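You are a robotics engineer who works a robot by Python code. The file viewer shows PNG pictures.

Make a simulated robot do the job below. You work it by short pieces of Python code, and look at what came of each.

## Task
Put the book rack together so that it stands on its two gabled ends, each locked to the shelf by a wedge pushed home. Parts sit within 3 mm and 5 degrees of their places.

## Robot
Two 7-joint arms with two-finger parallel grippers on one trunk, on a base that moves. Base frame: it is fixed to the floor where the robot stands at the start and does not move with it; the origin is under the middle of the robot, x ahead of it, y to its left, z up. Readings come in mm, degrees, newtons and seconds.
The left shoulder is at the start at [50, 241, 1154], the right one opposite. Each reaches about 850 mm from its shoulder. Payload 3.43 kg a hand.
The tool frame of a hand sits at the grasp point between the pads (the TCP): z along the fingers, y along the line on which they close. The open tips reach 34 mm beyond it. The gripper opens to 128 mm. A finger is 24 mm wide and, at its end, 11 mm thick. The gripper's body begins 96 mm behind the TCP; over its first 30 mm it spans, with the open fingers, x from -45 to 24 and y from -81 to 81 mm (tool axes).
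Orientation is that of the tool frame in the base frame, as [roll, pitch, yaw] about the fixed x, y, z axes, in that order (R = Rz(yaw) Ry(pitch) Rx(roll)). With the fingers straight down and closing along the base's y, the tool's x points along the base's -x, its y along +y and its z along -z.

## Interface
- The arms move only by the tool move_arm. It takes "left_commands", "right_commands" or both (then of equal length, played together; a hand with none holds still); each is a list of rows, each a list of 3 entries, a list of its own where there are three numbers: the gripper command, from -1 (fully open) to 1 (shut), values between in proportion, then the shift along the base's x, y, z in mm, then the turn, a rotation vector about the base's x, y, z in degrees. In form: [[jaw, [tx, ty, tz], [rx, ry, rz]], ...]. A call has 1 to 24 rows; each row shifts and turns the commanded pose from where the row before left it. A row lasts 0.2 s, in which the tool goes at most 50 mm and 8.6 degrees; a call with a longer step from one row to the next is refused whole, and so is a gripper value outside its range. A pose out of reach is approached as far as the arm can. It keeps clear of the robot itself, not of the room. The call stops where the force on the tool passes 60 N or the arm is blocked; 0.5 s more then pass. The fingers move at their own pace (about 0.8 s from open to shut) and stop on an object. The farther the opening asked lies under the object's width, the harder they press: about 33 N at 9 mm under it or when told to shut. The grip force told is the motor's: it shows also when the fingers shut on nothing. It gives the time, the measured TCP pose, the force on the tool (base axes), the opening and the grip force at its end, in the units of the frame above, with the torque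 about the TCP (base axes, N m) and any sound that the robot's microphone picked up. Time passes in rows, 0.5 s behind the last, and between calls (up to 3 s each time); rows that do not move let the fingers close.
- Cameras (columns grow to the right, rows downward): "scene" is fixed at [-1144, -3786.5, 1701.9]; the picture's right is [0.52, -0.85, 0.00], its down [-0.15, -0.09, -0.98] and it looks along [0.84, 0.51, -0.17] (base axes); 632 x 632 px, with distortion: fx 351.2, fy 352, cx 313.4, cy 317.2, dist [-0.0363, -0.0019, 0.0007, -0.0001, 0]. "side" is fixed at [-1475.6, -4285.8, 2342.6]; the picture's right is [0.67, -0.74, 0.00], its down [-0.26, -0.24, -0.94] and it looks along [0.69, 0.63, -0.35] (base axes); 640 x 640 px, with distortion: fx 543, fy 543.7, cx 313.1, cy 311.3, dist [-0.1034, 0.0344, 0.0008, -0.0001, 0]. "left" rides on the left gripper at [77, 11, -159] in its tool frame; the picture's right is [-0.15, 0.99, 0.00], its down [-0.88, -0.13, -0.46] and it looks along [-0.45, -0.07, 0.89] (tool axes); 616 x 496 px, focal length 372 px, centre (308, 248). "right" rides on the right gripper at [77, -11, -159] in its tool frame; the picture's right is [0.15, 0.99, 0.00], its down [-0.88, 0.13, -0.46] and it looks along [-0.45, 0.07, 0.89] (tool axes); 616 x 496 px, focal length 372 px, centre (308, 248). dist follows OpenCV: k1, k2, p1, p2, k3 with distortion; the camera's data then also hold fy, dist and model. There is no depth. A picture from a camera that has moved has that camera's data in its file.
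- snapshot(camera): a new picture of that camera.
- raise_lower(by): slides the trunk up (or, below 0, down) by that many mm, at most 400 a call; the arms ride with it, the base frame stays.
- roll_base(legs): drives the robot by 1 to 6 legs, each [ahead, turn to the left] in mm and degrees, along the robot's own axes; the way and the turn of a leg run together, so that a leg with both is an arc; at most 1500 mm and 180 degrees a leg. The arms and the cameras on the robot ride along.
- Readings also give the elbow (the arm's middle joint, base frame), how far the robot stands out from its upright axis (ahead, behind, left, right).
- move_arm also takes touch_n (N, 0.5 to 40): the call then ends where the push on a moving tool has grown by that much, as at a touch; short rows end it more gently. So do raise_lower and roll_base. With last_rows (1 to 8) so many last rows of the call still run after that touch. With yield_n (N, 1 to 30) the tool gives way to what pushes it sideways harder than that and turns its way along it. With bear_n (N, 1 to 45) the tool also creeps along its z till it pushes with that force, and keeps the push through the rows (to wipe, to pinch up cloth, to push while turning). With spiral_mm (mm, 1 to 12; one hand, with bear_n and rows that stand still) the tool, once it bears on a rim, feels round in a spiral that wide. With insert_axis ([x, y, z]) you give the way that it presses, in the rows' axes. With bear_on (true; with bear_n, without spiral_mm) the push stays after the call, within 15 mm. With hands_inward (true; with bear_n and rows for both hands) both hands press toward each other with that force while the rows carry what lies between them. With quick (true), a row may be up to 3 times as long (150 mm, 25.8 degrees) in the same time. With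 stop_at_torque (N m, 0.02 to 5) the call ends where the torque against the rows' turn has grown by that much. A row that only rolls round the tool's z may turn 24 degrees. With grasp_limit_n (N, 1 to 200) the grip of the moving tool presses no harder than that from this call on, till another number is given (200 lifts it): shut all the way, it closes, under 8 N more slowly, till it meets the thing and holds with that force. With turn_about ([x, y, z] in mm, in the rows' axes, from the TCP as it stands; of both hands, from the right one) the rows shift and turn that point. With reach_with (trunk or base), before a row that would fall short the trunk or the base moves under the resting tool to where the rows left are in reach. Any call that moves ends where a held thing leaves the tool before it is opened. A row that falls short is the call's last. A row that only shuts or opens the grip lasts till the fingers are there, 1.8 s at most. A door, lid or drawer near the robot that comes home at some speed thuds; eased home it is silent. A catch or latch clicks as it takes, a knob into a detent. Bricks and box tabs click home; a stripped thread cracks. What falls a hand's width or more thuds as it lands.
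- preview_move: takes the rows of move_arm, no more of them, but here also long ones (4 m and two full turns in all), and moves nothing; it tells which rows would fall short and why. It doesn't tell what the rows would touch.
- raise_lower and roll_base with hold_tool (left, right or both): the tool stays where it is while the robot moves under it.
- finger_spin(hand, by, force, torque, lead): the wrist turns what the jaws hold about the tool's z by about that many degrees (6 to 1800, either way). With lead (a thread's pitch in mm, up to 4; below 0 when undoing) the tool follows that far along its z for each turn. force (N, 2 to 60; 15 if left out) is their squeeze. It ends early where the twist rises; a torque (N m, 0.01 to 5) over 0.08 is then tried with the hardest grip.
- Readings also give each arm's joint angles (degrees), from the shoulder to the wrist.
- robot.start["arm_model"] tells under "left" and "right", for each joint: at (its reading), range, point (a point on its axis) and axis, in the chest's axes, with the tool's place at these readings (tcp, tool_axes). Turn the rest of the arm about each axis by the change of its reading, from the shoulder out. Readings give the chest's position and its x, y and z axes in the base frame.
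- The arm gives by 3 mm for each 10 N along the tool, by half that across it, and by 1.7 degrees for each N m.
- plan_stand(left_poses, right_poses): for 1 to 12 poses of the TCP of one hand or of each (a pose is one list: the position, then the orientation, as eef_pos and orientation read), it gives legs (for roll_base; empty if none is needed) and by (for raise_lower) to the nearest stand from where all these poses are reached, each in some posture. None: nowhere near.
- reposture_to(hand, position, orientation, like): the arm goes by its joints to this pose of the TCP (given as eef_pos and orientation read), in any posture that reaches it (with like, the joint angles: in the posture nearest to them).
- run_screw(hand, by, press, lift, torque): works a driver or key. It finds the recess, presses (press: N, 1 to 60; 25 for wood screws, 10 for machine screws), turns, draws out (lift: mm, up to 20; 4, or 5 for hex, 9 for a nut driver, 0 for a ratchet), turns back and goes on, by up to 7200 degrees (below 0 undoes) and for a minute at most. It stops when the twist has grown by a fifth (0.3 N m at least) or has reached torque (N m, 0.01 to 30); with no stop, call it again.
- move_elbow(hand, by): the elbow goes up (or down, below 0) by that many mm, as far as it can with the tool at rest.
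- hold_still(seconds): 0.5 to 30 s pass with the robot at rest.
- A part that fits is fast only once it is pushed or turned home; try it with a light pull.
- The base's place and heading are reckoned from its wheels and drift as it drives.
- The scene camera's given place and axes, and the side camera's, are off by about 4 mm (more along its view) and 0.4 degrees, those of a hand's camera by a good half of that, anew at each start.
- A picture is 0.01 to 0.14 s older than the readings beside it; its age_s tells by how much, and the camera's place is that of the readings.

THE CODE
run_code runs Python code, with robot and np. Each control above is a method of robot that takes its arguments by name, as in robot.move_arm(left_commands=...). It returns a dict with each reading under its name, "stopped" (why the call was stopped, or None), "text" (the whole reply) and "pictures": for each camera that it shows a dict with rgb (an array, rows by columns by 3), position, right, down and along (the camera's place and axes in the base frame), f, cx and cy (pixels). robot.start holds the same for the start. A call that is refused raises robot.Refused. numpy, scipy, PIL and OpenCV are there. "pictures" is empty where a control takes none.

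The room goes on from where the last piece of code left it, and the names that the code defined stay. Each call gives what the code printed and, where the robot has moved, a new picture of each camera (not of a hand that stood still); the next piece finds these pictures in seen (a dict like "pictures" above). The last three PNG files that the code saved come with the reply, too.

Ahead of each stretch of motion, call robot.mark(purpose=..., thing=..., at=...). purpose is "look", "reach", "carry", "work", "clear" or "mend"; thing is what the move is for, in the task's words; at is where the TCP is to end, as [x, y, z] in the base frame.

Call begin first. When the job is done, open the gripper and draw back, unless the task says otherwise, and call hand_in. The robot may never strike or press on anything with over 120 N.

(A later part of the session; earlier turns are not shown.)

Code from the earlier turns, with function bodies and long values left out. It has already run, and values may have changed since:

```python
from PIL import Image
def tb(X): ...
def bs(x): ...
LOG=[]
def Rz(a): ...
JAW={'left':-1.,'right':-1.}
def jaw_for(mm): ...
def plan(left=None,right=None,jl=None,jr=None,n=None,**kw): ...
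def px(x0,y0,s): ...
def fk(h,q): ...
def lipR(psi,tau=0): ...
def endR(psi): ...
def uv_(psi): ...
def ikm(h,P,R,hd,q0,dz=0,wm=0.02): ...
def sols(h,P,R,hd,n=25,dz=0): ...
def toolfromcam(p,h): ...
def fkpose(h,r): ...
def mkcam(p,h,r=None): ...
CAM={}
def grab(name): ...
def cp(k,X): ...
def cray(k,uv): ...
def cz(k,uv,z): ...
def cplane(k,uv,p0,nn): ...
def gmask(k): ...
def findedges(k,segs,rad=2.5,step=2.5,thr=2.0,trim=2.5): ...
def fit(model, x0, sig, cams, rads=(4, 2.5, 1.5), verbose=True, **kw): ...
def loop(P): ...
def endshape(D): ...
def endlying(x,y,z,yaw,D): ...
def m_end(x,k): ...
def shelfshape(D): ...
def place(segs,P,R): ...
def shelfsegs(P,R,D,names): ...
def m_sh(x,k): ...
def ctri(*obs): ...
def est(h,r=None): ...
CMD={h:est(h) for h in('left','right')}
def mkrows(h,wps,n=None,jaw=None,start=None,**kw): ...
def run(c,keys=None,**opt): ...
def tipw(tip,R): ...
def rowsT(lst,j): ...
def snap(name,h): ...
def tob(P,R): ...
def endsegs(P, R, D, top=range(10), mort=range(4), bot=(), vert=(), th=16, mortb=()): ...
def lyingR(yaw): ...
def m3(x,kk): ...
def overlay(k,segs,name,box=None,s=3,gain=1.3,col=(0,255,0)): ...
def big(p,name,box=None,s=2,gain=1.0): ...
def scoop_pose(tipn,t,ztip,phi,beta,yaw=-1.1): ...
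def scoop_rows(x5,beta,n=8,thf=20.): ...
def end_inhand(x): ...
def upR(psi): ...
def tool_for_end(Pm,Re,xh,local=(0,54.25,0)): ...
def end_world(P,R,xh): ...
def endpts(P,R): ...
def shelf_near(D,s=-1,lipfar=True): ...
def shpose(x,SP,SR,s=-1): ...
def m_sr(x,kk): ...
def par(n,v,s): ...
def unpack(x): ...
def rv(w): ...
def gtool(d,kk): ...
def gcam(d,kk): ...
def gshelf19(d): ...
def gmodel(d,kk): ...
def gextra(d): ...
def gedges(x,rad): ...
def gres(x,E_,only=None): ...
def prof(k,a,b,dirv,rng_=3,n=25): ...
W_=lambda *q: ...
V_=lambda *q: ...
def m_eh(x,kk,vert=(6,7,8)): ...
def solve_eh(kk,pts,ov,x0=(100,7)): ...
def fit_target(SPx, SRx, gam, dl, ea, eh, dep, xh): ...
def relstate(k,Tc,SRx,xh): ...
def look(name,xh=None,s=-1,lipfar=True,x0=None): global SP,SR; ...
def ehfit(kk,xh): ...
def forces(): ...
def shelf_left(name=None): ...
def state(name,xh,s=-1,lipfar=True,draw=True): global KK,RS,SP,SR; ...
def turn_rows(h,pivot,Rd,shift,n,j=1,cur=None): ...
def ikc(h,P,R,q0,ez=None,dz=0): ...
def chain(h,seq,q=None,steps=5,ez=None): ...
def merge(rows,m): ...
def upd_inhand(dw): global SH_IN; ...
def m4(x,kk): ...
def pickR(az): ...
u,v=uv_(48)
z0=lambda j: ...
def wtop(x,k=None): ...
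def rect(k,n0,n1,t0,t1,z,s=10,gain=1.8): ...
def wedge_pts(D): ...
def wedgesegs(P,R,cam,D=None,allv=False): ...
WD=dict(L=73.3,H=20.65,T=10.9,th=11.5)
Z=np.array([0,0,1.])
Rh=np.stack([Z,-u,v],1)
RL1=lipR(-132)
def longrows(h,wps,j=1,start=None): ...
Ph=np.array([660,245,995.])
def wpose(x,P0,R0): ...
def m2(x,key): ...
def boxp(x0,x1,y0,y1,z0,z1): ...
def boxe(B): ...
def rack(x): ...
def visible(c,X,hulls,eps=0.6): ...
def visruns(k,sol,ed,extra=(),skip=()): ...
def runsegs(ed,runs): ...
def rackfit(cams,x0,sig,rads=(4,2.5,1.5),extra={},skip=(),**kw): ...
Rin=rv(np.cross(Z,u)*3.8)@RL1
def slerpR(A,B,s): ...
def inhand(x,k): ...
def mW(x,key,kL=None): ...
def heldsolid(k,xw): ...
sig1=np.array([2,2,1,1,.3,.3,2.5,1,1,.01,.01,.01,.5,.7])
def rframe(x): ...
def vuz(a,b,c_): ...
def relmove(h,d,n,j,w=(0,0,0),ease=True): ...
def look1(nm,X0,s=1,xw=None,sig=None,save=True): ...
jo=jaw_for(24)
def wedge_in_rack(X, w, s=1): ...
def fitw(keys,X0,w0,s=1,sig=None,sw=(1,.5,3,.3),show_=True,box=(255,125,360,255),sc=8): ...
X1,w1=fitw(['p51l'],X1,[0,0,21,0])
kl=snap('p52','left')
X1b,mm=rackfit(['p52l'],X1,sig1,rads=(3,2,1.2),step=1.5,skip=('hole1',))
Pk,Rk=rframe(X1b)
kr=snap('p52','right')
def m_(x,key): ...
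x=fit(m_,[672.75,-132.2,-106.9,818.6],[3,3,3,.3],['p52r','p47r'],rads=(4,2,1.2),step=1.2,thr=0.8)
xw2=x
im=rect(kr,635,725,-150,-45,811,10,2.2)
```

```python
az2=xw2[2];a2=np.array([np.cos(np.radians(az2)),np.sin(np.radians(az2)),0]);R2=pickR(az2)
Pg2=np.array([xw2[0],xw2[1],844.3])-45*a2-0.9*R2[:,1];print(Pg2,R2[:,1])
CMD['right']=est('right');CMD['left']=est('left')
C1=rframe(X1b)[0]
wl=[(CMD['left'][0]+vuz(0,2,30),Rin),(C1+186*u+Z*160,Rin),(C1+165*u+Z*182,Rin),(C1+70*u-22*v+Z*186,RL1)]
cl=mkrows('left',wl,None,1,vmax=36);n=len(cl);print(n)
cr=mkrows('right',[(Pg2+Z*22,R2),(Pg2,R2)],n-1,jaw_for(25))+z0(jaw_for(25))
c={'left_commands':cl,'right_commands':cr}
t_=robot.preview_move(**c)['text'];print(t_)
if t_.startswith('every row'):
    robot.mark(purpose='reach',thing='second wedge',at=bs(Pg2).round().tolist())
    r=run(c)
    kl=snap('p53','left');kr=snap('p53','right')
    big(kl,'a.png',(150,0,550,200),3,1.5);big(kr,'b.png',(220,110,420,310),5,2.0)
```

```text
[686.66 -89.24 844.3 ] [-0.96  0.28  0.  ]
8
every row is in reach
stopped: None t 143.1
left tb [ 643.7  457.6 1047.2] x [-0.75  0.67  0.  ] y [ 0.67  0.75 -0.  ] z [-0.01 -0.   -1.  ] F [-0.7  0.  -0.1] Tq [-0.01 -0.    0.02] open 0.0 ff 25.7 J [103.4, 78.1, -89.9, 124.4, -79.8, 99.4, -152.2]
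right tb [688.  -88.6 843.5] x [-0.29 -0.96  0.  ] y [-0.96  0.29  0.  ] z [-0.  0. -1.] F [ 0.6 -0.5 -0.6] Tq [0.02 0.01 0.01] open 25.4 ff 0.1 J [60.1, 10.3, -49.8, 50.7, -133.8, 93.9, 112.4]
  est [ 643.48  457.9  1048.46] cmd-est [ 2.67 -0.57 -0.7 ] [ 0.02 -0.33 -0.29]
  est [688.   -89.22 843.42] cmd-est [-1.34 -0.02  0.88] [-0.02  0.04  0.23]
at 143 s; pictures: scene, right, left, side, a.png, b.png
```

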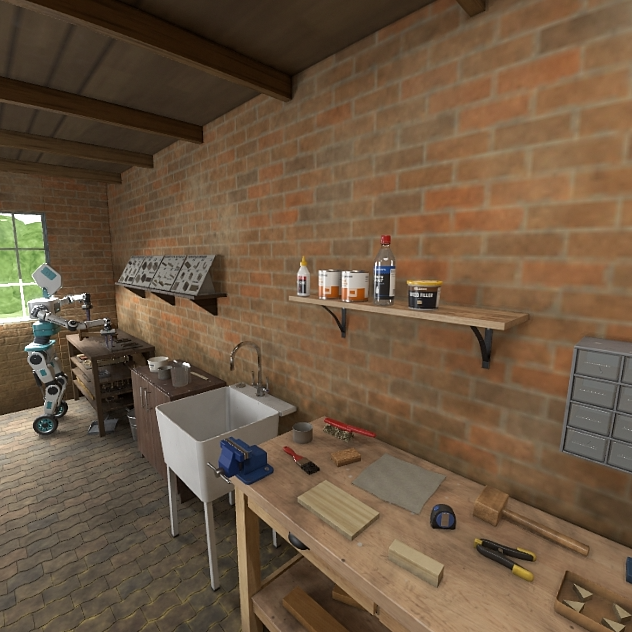

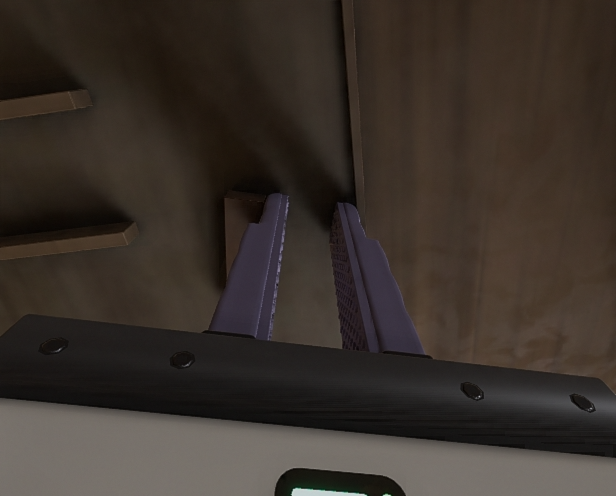

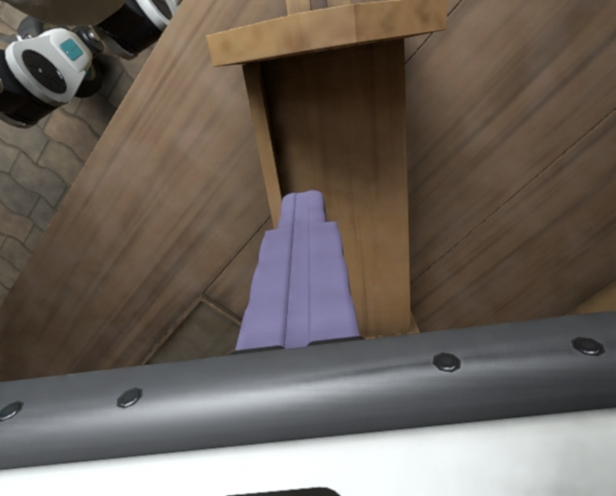

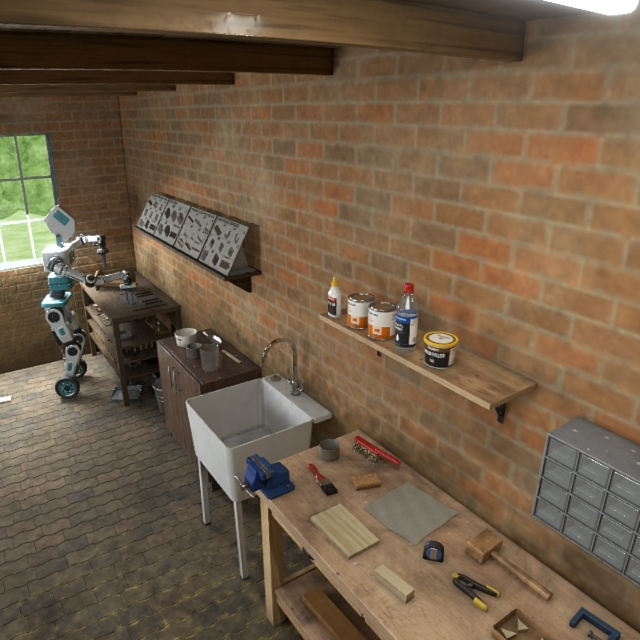

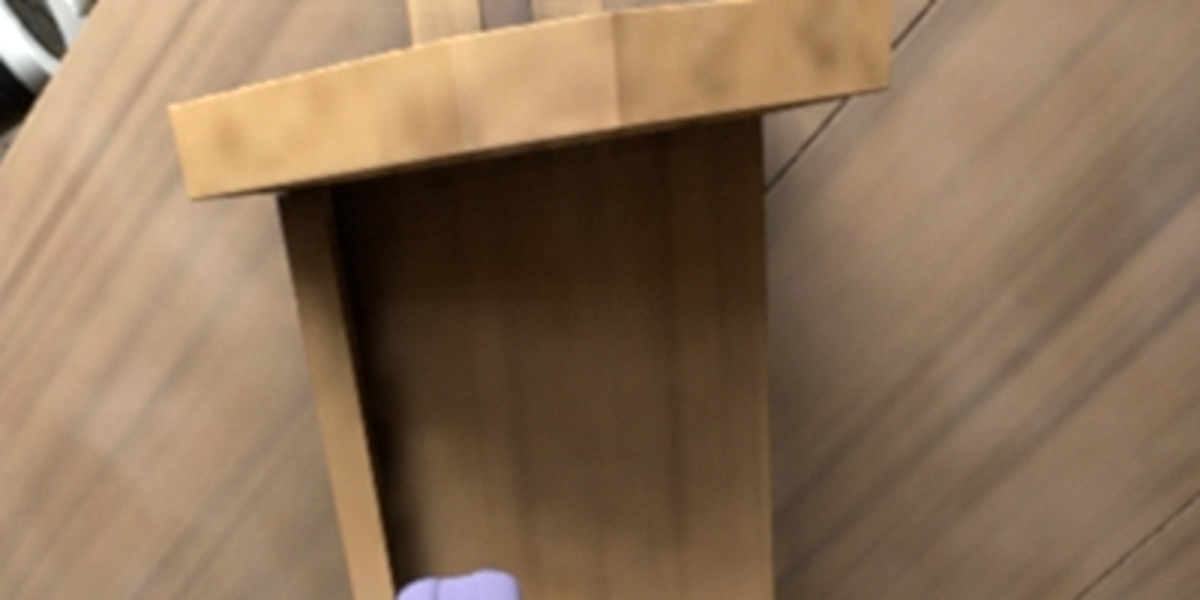

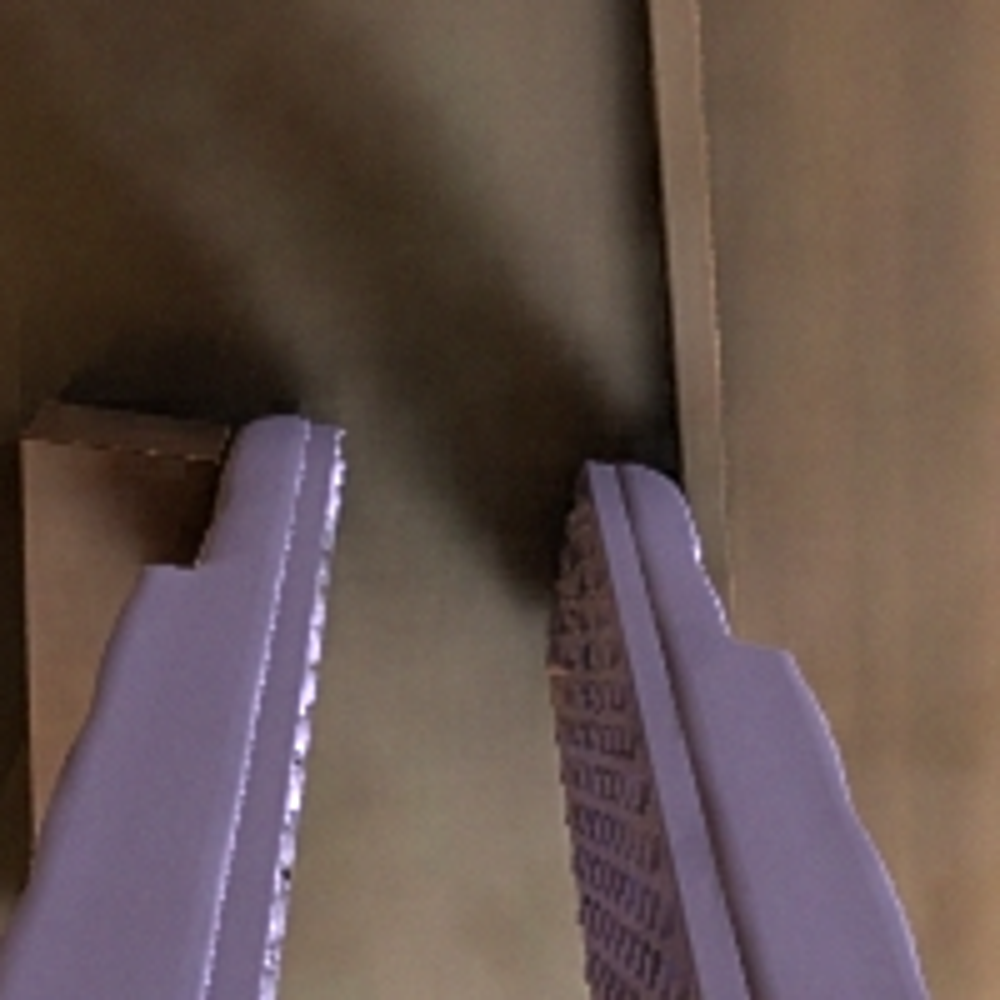

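```python
print(LOG[-1])
big(kr,'a.png',(200,170,320,320),7,2.4)
im=rect(kr,660,760,-130,-20,818.6,9,2.4);Image.fromarray(im).save('b.png')
f_=px(220,110,5)
for p in[(22,440),(220,460),(35,850)]: print(cz(kr,f_(*p),818.6).round(1))
for p in[(62,400)]: print(cz(kr,f_(*p),807).round(1))
```

```text
t: 143.1
left_eef_pos: [733.3, 293.4, 1047.2]
left_orientation: [-179.8, -0.2, 124.7]
left_force: [-0.7, 0.2, -0.1]
left_wrist_torque: [-0.01, 0.0, 0.02]
left_opening: 0.0
left_finger_force: 25.7
left_joint angles: [103.4, 78.1, -89.9, 124.4, -79.8, 99.4, -152.2]
left_elbow: [680.0, 585.3, 1233.0]
right_eef_pos: [647.9, -247.9, 843.5]
right_orientation: [180.0, 0.0, -120.4]
right_force: [0.5, -0.6, -0.6]
right_wrist_torque: [0.02, 0.01, 0.01]
right_opening: 25.4
right_finger_force: 0.1
right_joint angles: [60.1, 10.3, -49.8, 50.7, -133.8, 93.9, 112.4]
right_elbow: [353.3, -193.5, 1074.4]
left joints allow a turn about the tool's z of: [20.0, -320.0]
right joints allow a turn about the tool's z of: [70.0, -290.0]
trunk travel left (down, up): [-384.0, 17.0]
robot x, y, heading: [254.6, 225.2, -36.1]
stands out: [662.0, 280.0, 603.0, 356.0]
chest position: [255.7, 224.4, 1214.5]
chest axes: [[0.8095, -0.5872, 0.0001], [0.5872, 0.8095, 0.0], [0.0, 0.0001, 1.0]]
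stops so far: 1
[ 730.2 -111.   818.6]
[ 710.2 -105.9  818.6]
[741.  -62.  818.6]
[ 728.  -111.3  807. ]
at 143 s; pictures: a.png, b.png
```

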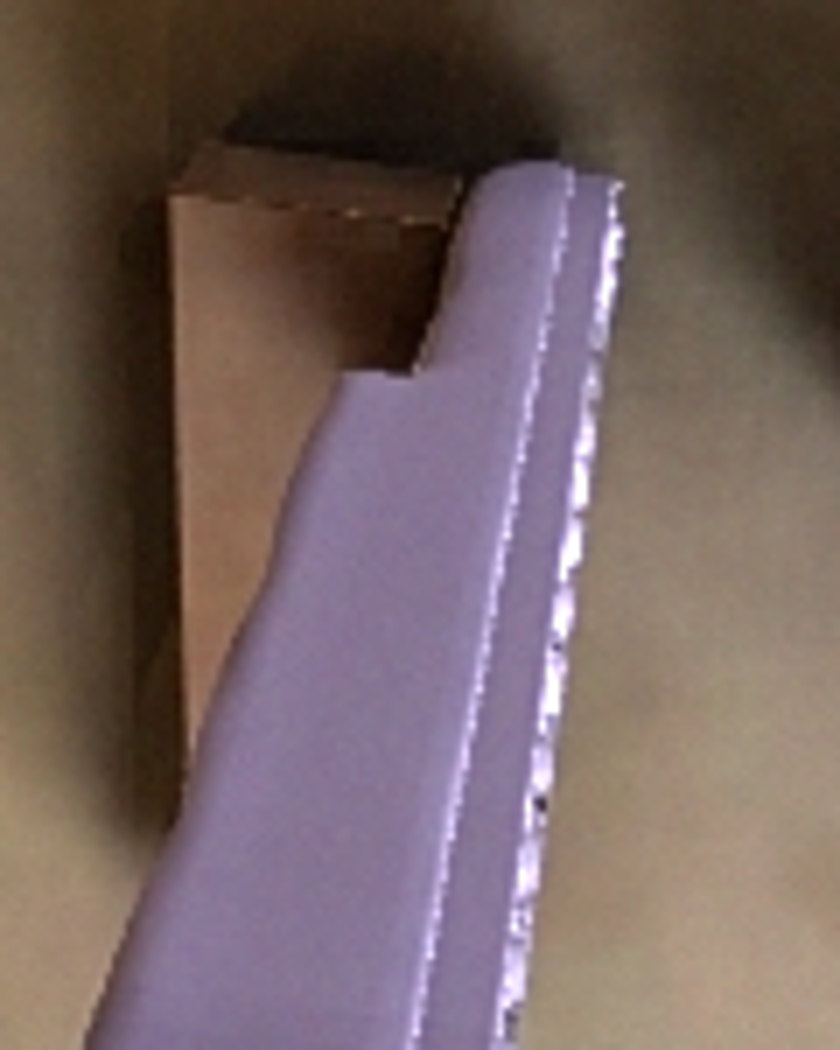

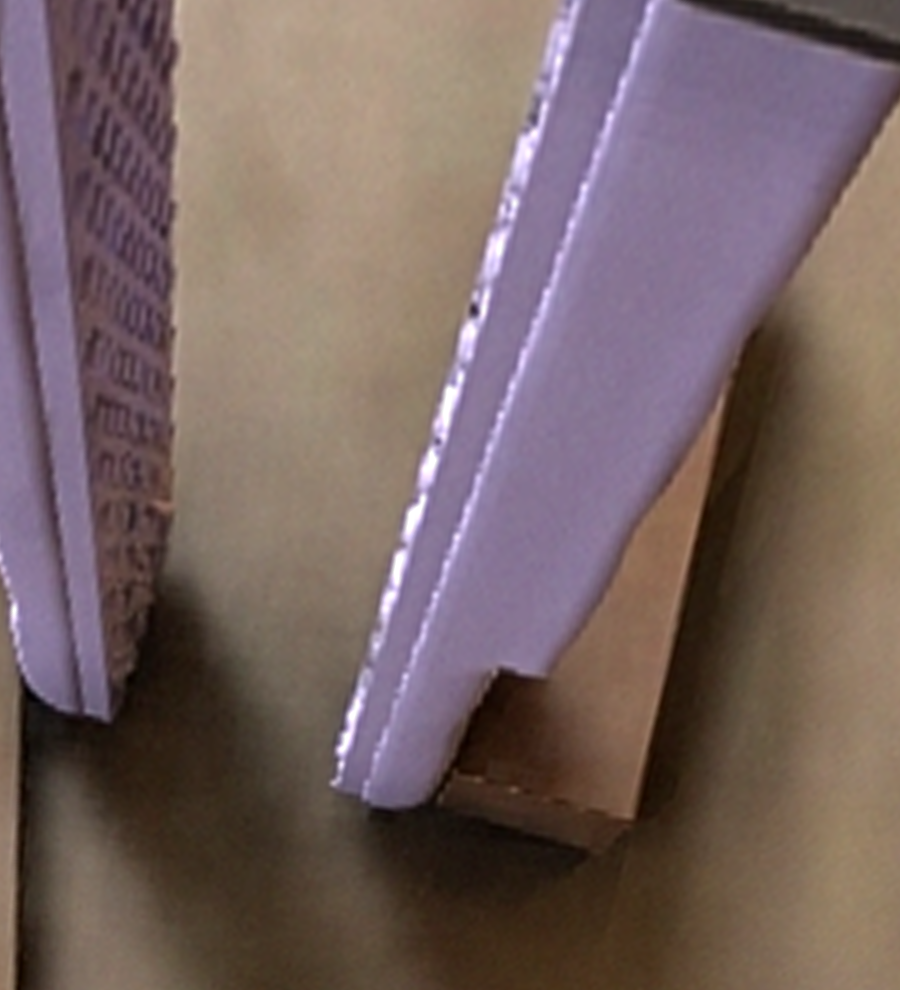

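```python
CMD['right']=est('right');P_=CMD['right'][0]
Pa=np.array([732.2,-67.1,864.]);Ra=pickR(-106.2)
robot.mark(purpose='mend',thing='second wedge',at=bs([732.2,-67.1,841.6]).round().tolist())
jw=jaw_for(44);j25=JAW['right']
rows=rowsT([[-0.5,0.1,7],[-0.5,0.1,12]],j25)+mkrows('right',[(P_+[0,0,27],CMD['right'][1]),(Pa,Ra)],4,jw,start=(P_+[-1,0.2,19],CMD['right'][1]),vmax=20)+z0(jw)
r=run({'right_commands':rows})
kr=snap('p54','right')
x=fit(m_,[720.2,-108.4,-106.2,818.6],[3,3,3,.3],['p54r'],rads=(5,3,1.2),step=1.2,thr=0.8);print(x.round(2));xw2=x
overlay('p54r',m_(x,'p54r'),'a.png',(240,110,390,290),6,2.0)
```

```text
stopped: None t 144.9
right tb [731.7 -66.2 863.6] x [-0.28 -0.96 -0.  ] y [-0.96  0.28 -0.  ] z [ 0.  0. -1.] F [-0.1  0.6  0.9] Tq [ 0.02 -0.03  0.03] open 44.3 ff 0.1 J [69.9, -1.4, -50.8, 28.3, -133.6, 88.9, 106.8]
  est [731.72 -66.13 864.13] cmd-est [ 0.47 -0.97 -0.13] [-0.12  0.04  0.08]
n 274 rms 0.32
[ 720.15 -108.96 -106.07  818.9 ]
at 145 s; pictures: scene, right, side, a.png
```

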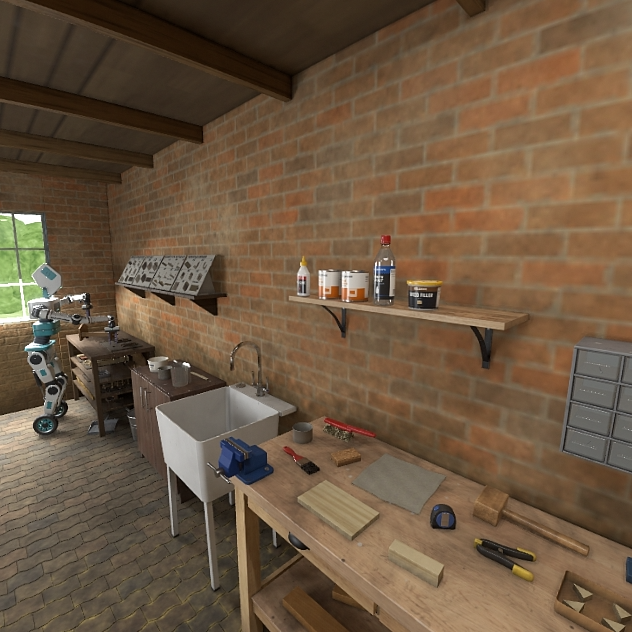

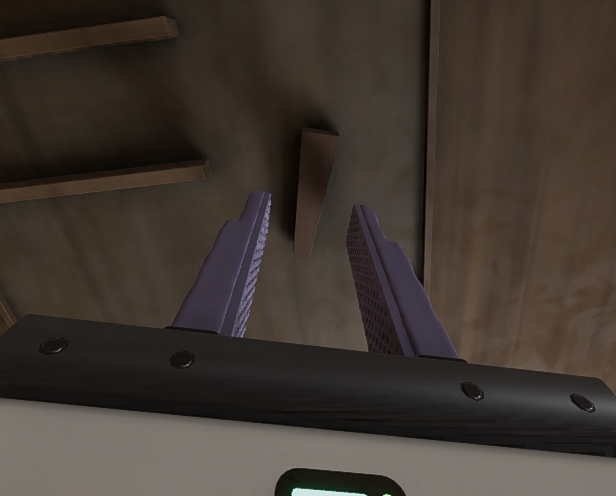

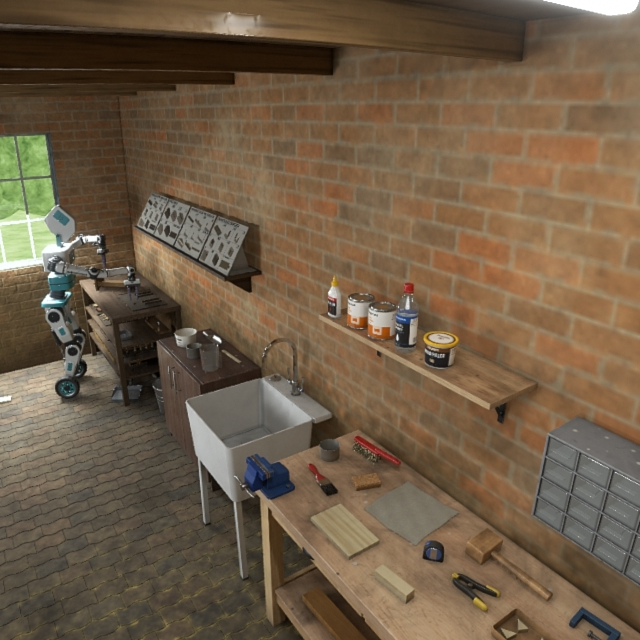

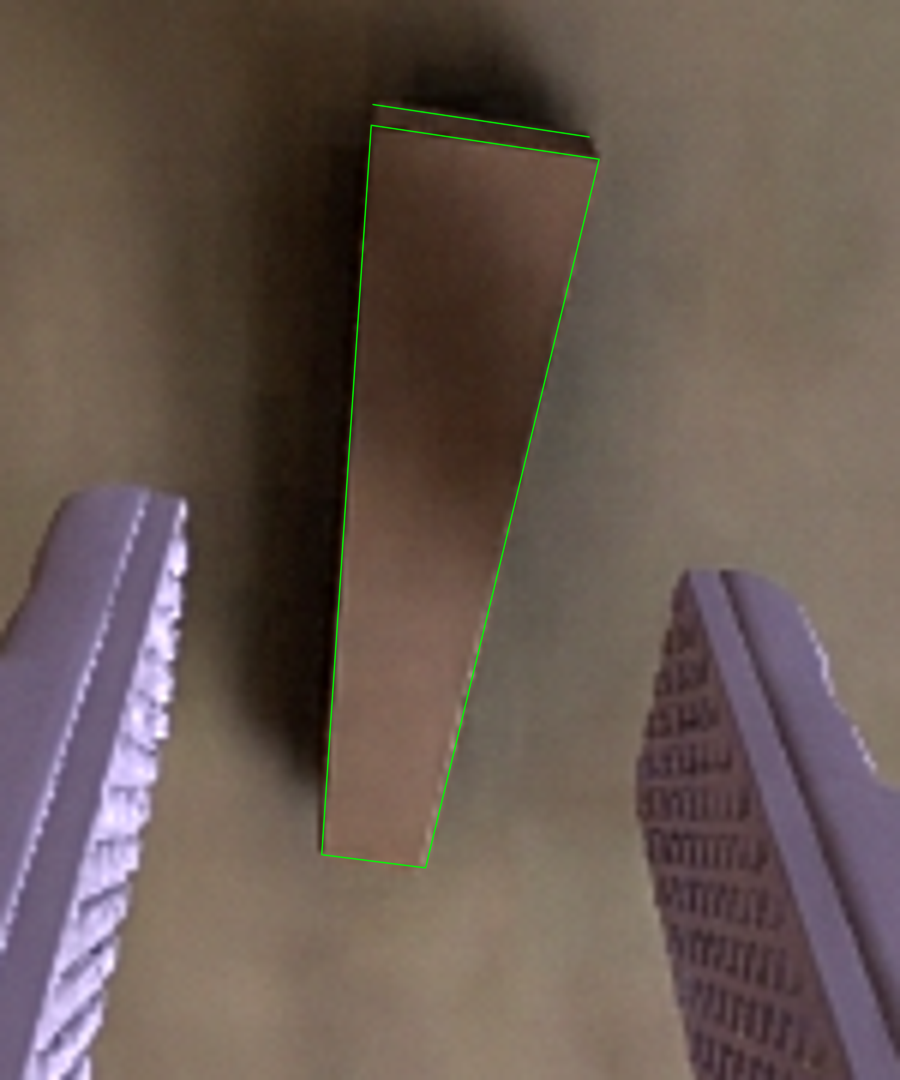

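```python
az2=xw2[2];a2=np.array([np.cos(np.radians(az2)),np.sin(np.radians(az2)),0]);R2=pickR(az2)
Pg2=np.array([xw2[0],xw2[1],842.2])-42*a2
CMD['right']=est('right')
c=plan(right=[(Pg2,R2)],jr=jw,n=5);t_=robot.preview_move(**c)['text'];print(t_)
if t_.startswith('every row'):
    robot.mark(purpose='reach',thing='second wedge',at=bs(Pg2).round().tolist())
    r=run(c,touch_n=4)
    kr=snap('p55','right');x=fit(m_,xw2,[3,3,3,.3],['p55r'],rads=(4,2,1.2),step=1.2,thr=0.8);print(x.round(2))
    off=(np.array([x[0],x[1],812.8])-kr['P'])@kr['R'];print('head in tool',off)
    if not r['stopped'] and abs(off[1])<3 and abs(off[0]-42)<4:
        r=run({'right_commands':z0(1)});kr=snap('p56','right')
    big(kr,'b.png',(220,110,420,310),5,2.0)
```

```text
every row is in reach
stopped: None t 146.3
right tb [731.1 -69.9 842. ] x [-0.27 -0.96  0.01] y [-0.96  0.27  0.  ] z [-0.   -0.01 -1.  ] F [-1.   0.1  1. ] Tq [-0.    0.01  0.02] open 44.3 ff 0.1 J [70.0, -3.5, -51.5, 21.8, -133.7, 84.9, 103.8]
  est [730.92 -69.77 842.38] cmd-est [ 0.85  1.17 -0.18] [ 0.23 -0.23 -0.34]
n 293 rms 0.3
[ 720.43 -108.79 -106.2   819.55]
head in tool [40.64 -0.2  29.66]
stopped: None t 147.1
right tb [731.6 -69.7 842.3] x [-0.27 -0.96  0.  ] y [-0.96  0.27  0.  ] z [-0. -0. -1.] F [-0.1 -0.5  2.1] Tq [ 0.06  0.04 -0.05] open 15.7 ff 32.7 J [70.1, -3.6, -51.5, 21.4, -133.6, 84.7, 103.6]
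  est [731.25 -69.67 842.47] cmd-est [ 0.52  1.08 -0.27] [ 0.16 -0.2  -0.34]
at 147 s; pictures: scene, right, side, b.png
```

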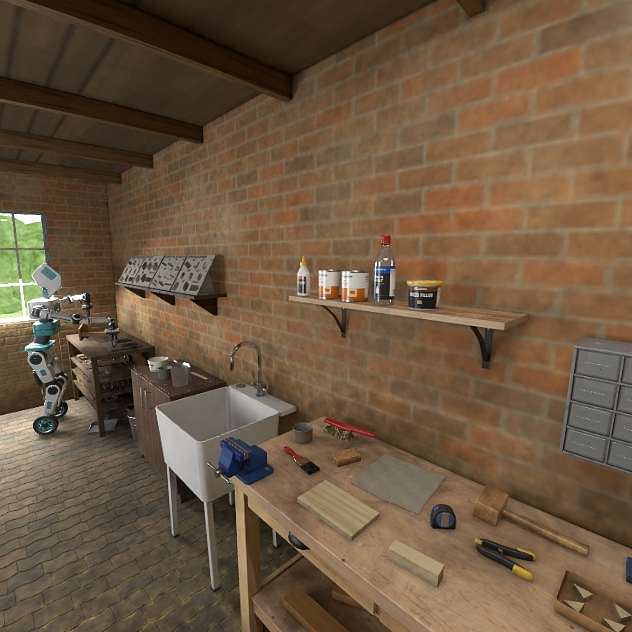

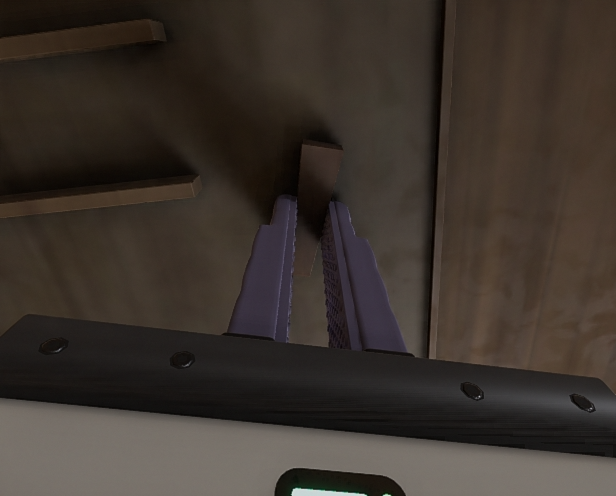

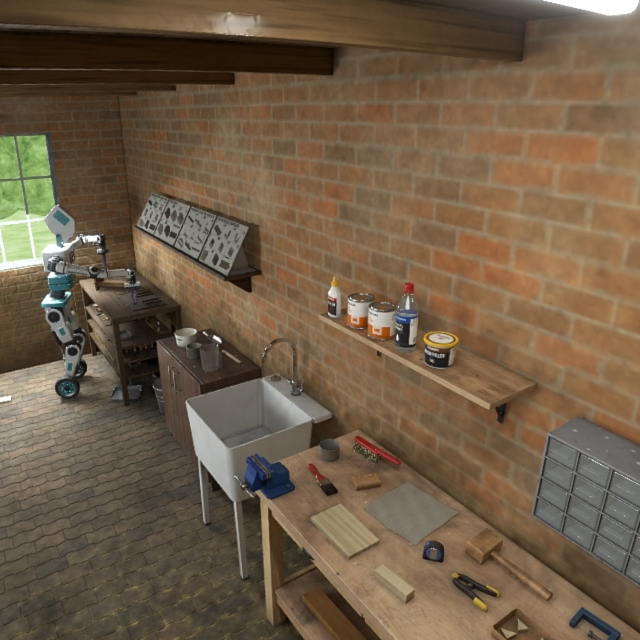

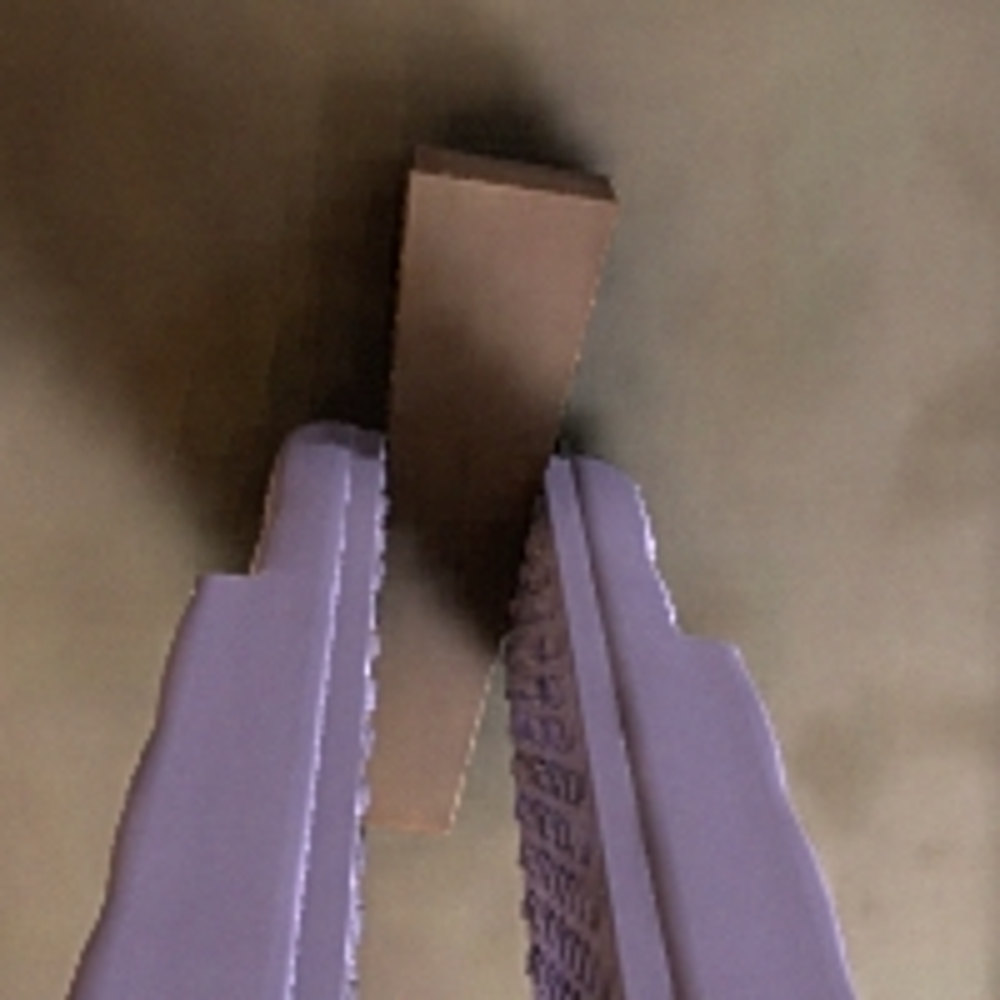

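```python
CMD['right']=est('right');CMD['left']=est('left')
PR,RR=CMD['right']
Rm=Rz(-42)@slerpR(Rh,pickR(48),0.55)
Pw=Ph+Rh@[41,0,29]
RL2=lipR(48);PL2=Pw-5.5*u+Z*(33.4+20)
wr=[(PR+[-3,0,14],RR),(np.array([700,-30,925.]),pickR(-65)),(np.array([675,90,985.]),Rm),(Ph,Rh)]
wl=[(np.array([660,400,1092.]),lipR(-72)),(np.array([672,335,1100.]),lipR(-12)),(PL2,RL2)]
cr=mkrows('right',wr,24,1,wmax=8.2);cl=mkrows('left',wl,24,jaw_for(36),wmax=8.2)
print([round(max(np.linalg.norm(r_[2]) for r_ in c_),2) for c_ in(cr,cl)])
c={'left_commands':cl,'right_commands':cr}
def handpts(h):
    g=lambda x0,x1,y0,y1,z0,z1:np.array([[a,b,c_] for a in np.linspace(x0,x1,3) for b in np.linspace(y0,y1,5) for c_ in np.linspace(z0,z1,5)])
    return np.vstack([g(-12,12,-32,32,-96,34),g(-45,30,-81,81,-170,-96),g(40,105,-40,40,-190,-140),g(-45,45,-45,45,-260,-170)])
def sweep(c):
    S={h:[CMD[h]] for h in('left','right')}
    for h in S:
        for _,d,w in c[h+'_commands']: P,R=S[h][-1];S[h].append((P+tb(d),rv(tb(w))@R))
    from scipy.spatial.distance import cdist
    return [round(cdist(handpts('left')@a[1].T+a[0],np.vstack([handpts('right'),[[42,0,29]]])@b[1].T+b[0]).min()) for a,b in zip(S['left'],S['right'])]
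print(sweep(c))
try: print(robot.preview_move(**c)['text'])
except Exception as e: print(e)
k=CAM['p53l'];X3,mm=rackfit(['p53l'],X1b,np.array([2,2,1,1,.3,.3,2,1,1,2,1,1,.5,.01]),rads=(3,2,1.2),step=1.5,skip=('hole1','hole2'));print(X3.round(2),((k['c']-rframe(X3)[0])@rframe(X3)[1]).round(1))
big(k,'a.png',(200,0,450,100),6,2.5)
```

```text
[np.float64(8.32), np.float64(7.95)]
[391, 383, 369, 358, 344, 323, 305, 275, 241, 213, 195, 175, 168, 151, 143, 126, 115, 107, 107, 113, 85, 63, 34, 23, 19]
every row is in reach
n 1125 rms 0.27
[ 1.43  3.81 -3.64 -0.09 -0.15  0.47 -0.07 -0.49 -0.07  4.95 -0.23 -1.16  0.22  1.  ] [-12.  146.4 342. ]
at 147 s; pictures: scene, side, a.png
```

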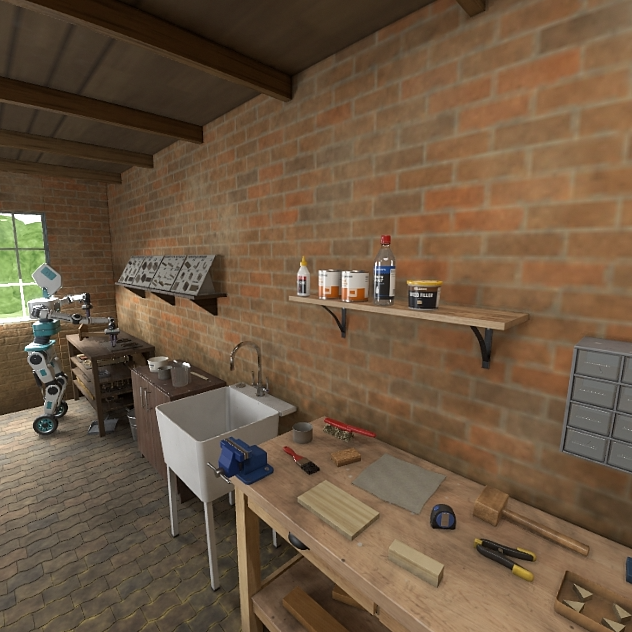

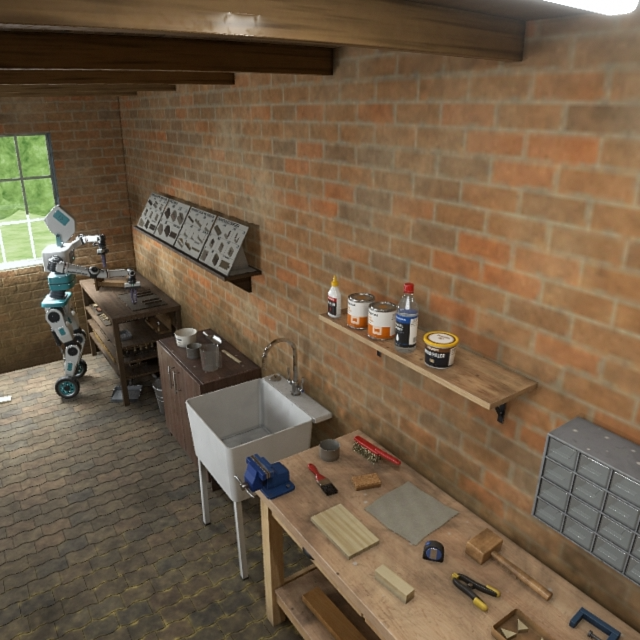

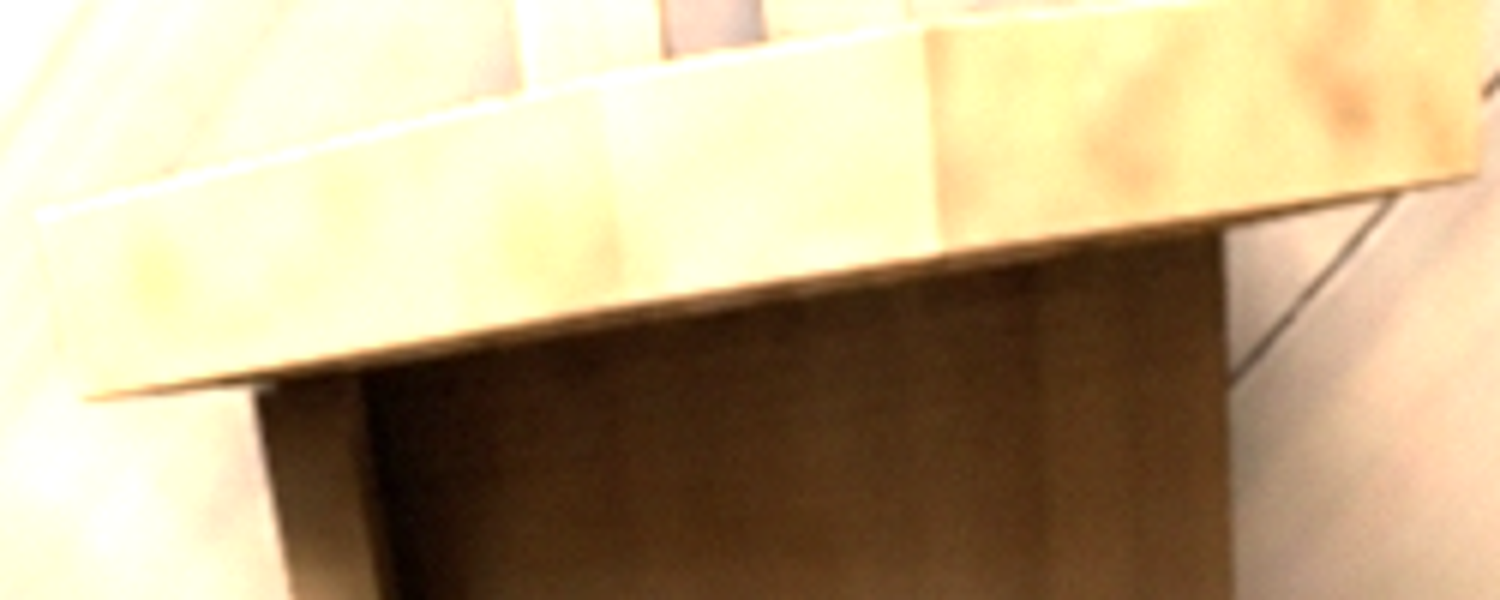

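```python
robot.mark(purpose='carry',thing='second wedge',at=bs(Ph).round().tolist())
r=run(c)
kl=snap('p57','left');kr=snap('p57','right')
Pr,Rr=kr['P'],kr['R']
def m_h(x,key):
    P,R=wpose(x,Pr+Rr@[41,0,29],Rr);return wedgesegs(P,R,CAM[key]['c'])
x=fit(m_h,np.zeros(6),[2,2,.5,1,.7,3],['p57r'],rads=(3,1.5,1),step=1.2);print(x.round(2))
PwR,RwR=wpose(x,Pr+Rr@[41,0,29],Rr)
overlay('p57r',m_h(x,'p57r'),'a.png',(250,60,400,290),4,1.8)
overlay('p57l',wedgesegs(PwR,RwR,kl['c']),'b.png',(250,140,370,260),8,1.6)
print('in left tool',(PwR-kl['P'])@kl['R'],(kl['R'].T@RwR).round(3))
```

```text
stopped: None t 152.4
left tb [ 684.7  262.8 1089. ] x [ 0.74 -0.67 -0.  ] y [-0.67 -0.74 -0.  ] z [-0.    0.01 -1.  ] F [-1.  -0.   0.1] Tq [0.02 0.01 0.  ] open 35.8 ff 0.1 J [113.2, 38.2, -100.5, 98.3, -71.5, 91.9, 38.7]
right tb [661.2 246.  993.1] x [ 0.   -0.01  1.  ] y [ 0.74 -0.67 -0.01] z [0.67 0.74 0.01] F [-0.4  0.3 -0.2] Tq [-0.01  0.01 -0.01] open 15.7 ff 33.0 J [42.0, 24.4, -74.7, 101.4, -148.5, 0.7, 15.4]
  est [ 684.6   262.45 1088.52] cmd-est [-1.11  0.42  0.88] [-0.33 -0.05  0.32]
  est [660.67 246.16 992.77] cmd-est [-0.67 -1.16  2.23] [-0.4  -0.04  0.  ]
n 195 rms 0.15
[ 1.2   0.17 -0.25  0.71  0.04  0.75]
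in left tool [-6.64 -0.31 54.05] [[ 0.01  1.   -0.02]
 [ 0.   -0.02 -1.  ]
 [-1.    0.01 -0.  ]]
at 152 s; pictures: scene, right, left, side, a.png, b.png
```

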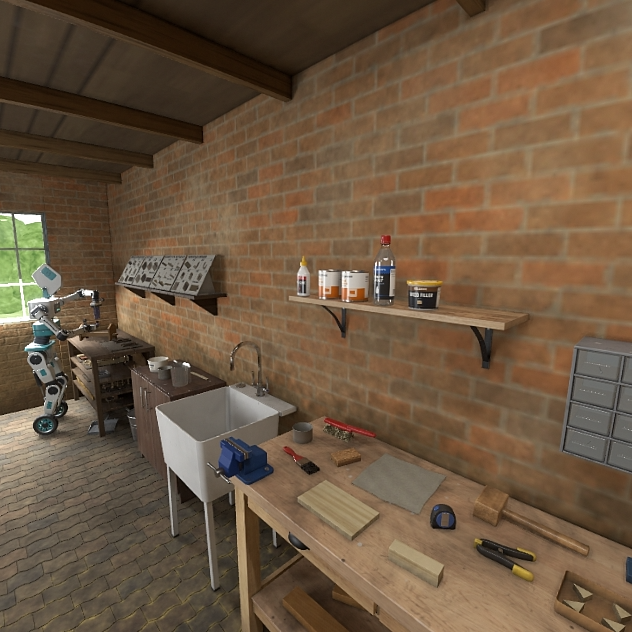

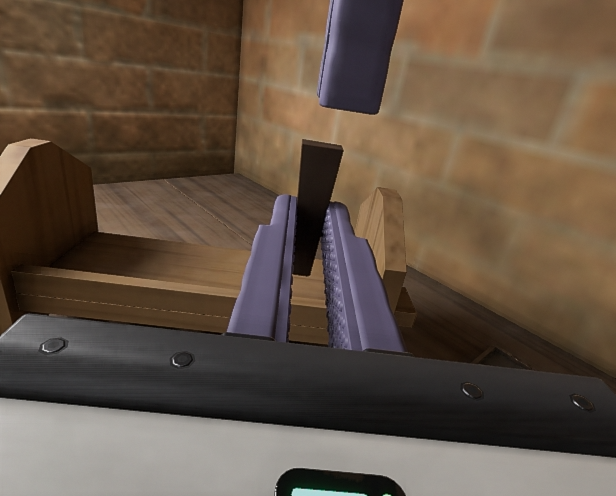

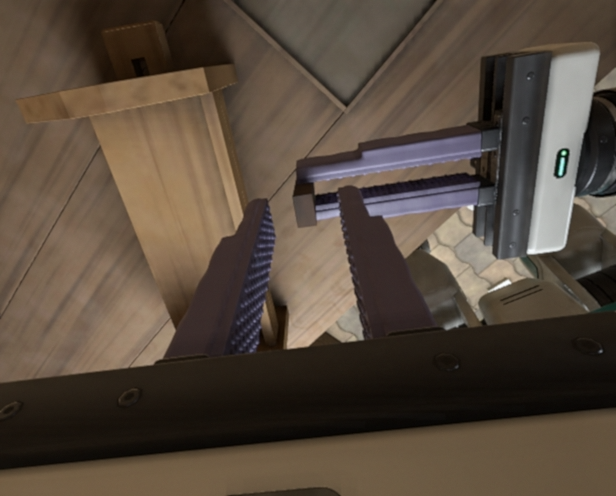

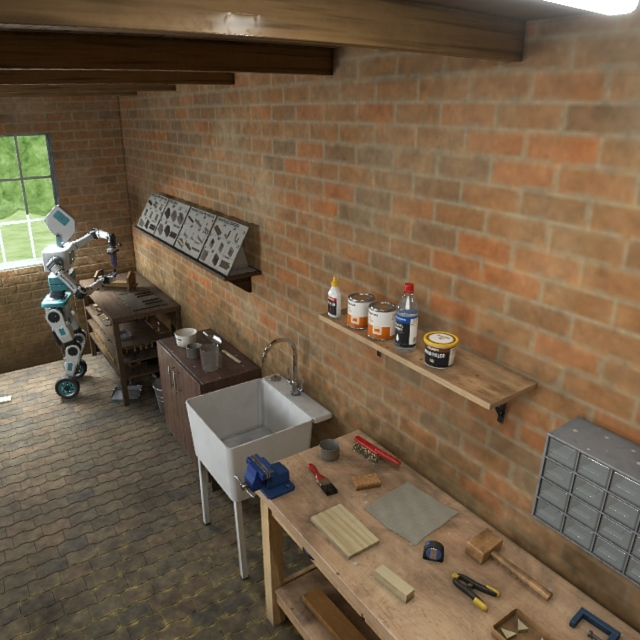

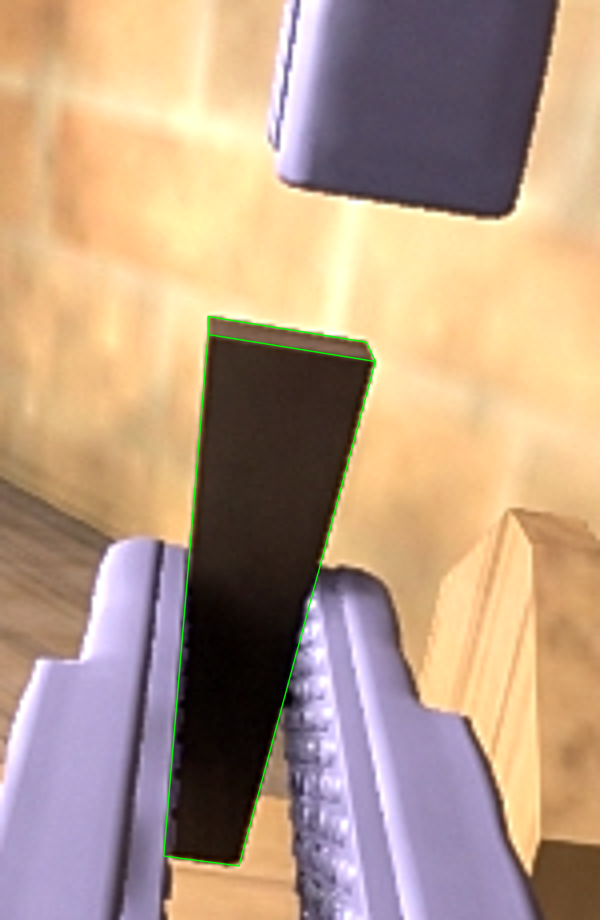

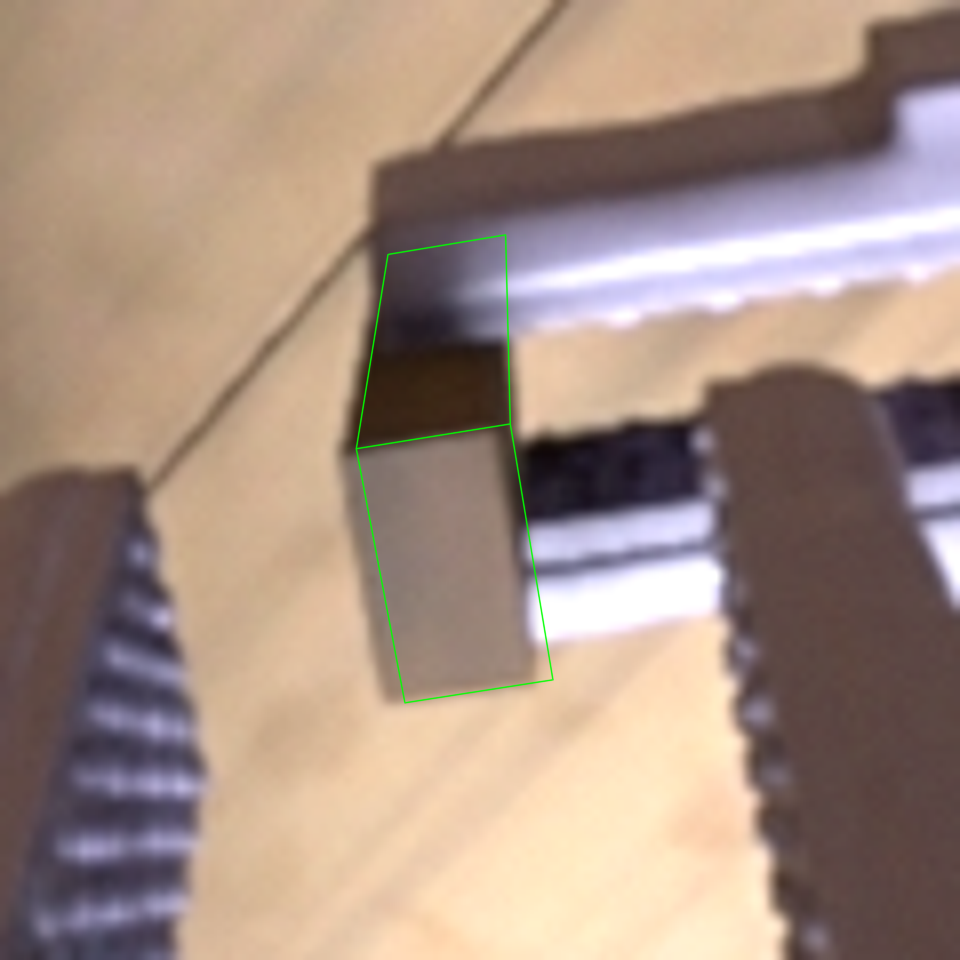

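```python
d=kl['R']@np.array([-1.0,-1.4,34.0])
Pc,Rc=CMD['left']
robot.mark(purpose='reach',thing='second wedge',at=bs(kl['P']+d).round().tolist())
c=plan(left=[(Pc+d,Rc)],jl=jaw_for(30),n=4)
c['left_commands']+=z0(jaw_for(30))+z0(1)
r=run(c,keys=('left','right'))
kl=snap('p58','left');kr=snap('p58','right')
big(kl,'a.png',(200,100,420,320),4,1.5);big(kr,'b.png',(200,50,440,290),4,1.5)
X4,mm=rackfit(['p57l','p58l'],np.r_[X1b[:9],0,0,0,X1b[12:]],np.array([2,2,1,1,.3,.3,.01,.01,.01,2,1,1,.5,.5]),rads=(3,2,1.2),step=1.5,skip=('hole1','end1','ten1'),thr=1.2);print(X4.round(2))
overlay('p57l',mm(X4,'p57l'),'c.png',(0,0,260,200),5,1.6)
```

```text
stopped: None t 154.1
left tb [ 686.9  263.8 1053.3] x [ 0.74 -0.67 -0.01] y [-0.67 -0.74 -0.01] z [-0.    0.01 -1.  ] F [0.5 1.2 1.1] Tq [ 0.03 -0.02  0.03] open 10.9 ff 33.5 J [109.8, 38.9, -102.0, 100.3, -74.8, 88.4, 39.5]
right tb [661.2 245.6 993.1] x [ 0.   -0.01  1.  ] y [ 0.74 -0.67 -0.01] z [0.67 0.74 0.  ] F [-0.7  0.   0.1] Tq [0.01 0.02 0.02] open 15.7 ff 32.9 J [42.0, 24.5, -74.7, 101.5, -148.5, 0.8, 15.5]
  est [ 685.92  263.27 1053.16] cmd-est [-2.25  1.52  2.25] [-0.41 -0.05  0.34]
n 2405 rms 0.39
[ 0.15  0.33 -0.39  0.03  0.09  0.2   0.28  0.41  0.02 -0.2  -0.18 -0.21 -0.47 -0.08]
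at 154 s; pictures: scene, right, left, side, a.png, b.png, c.png
```

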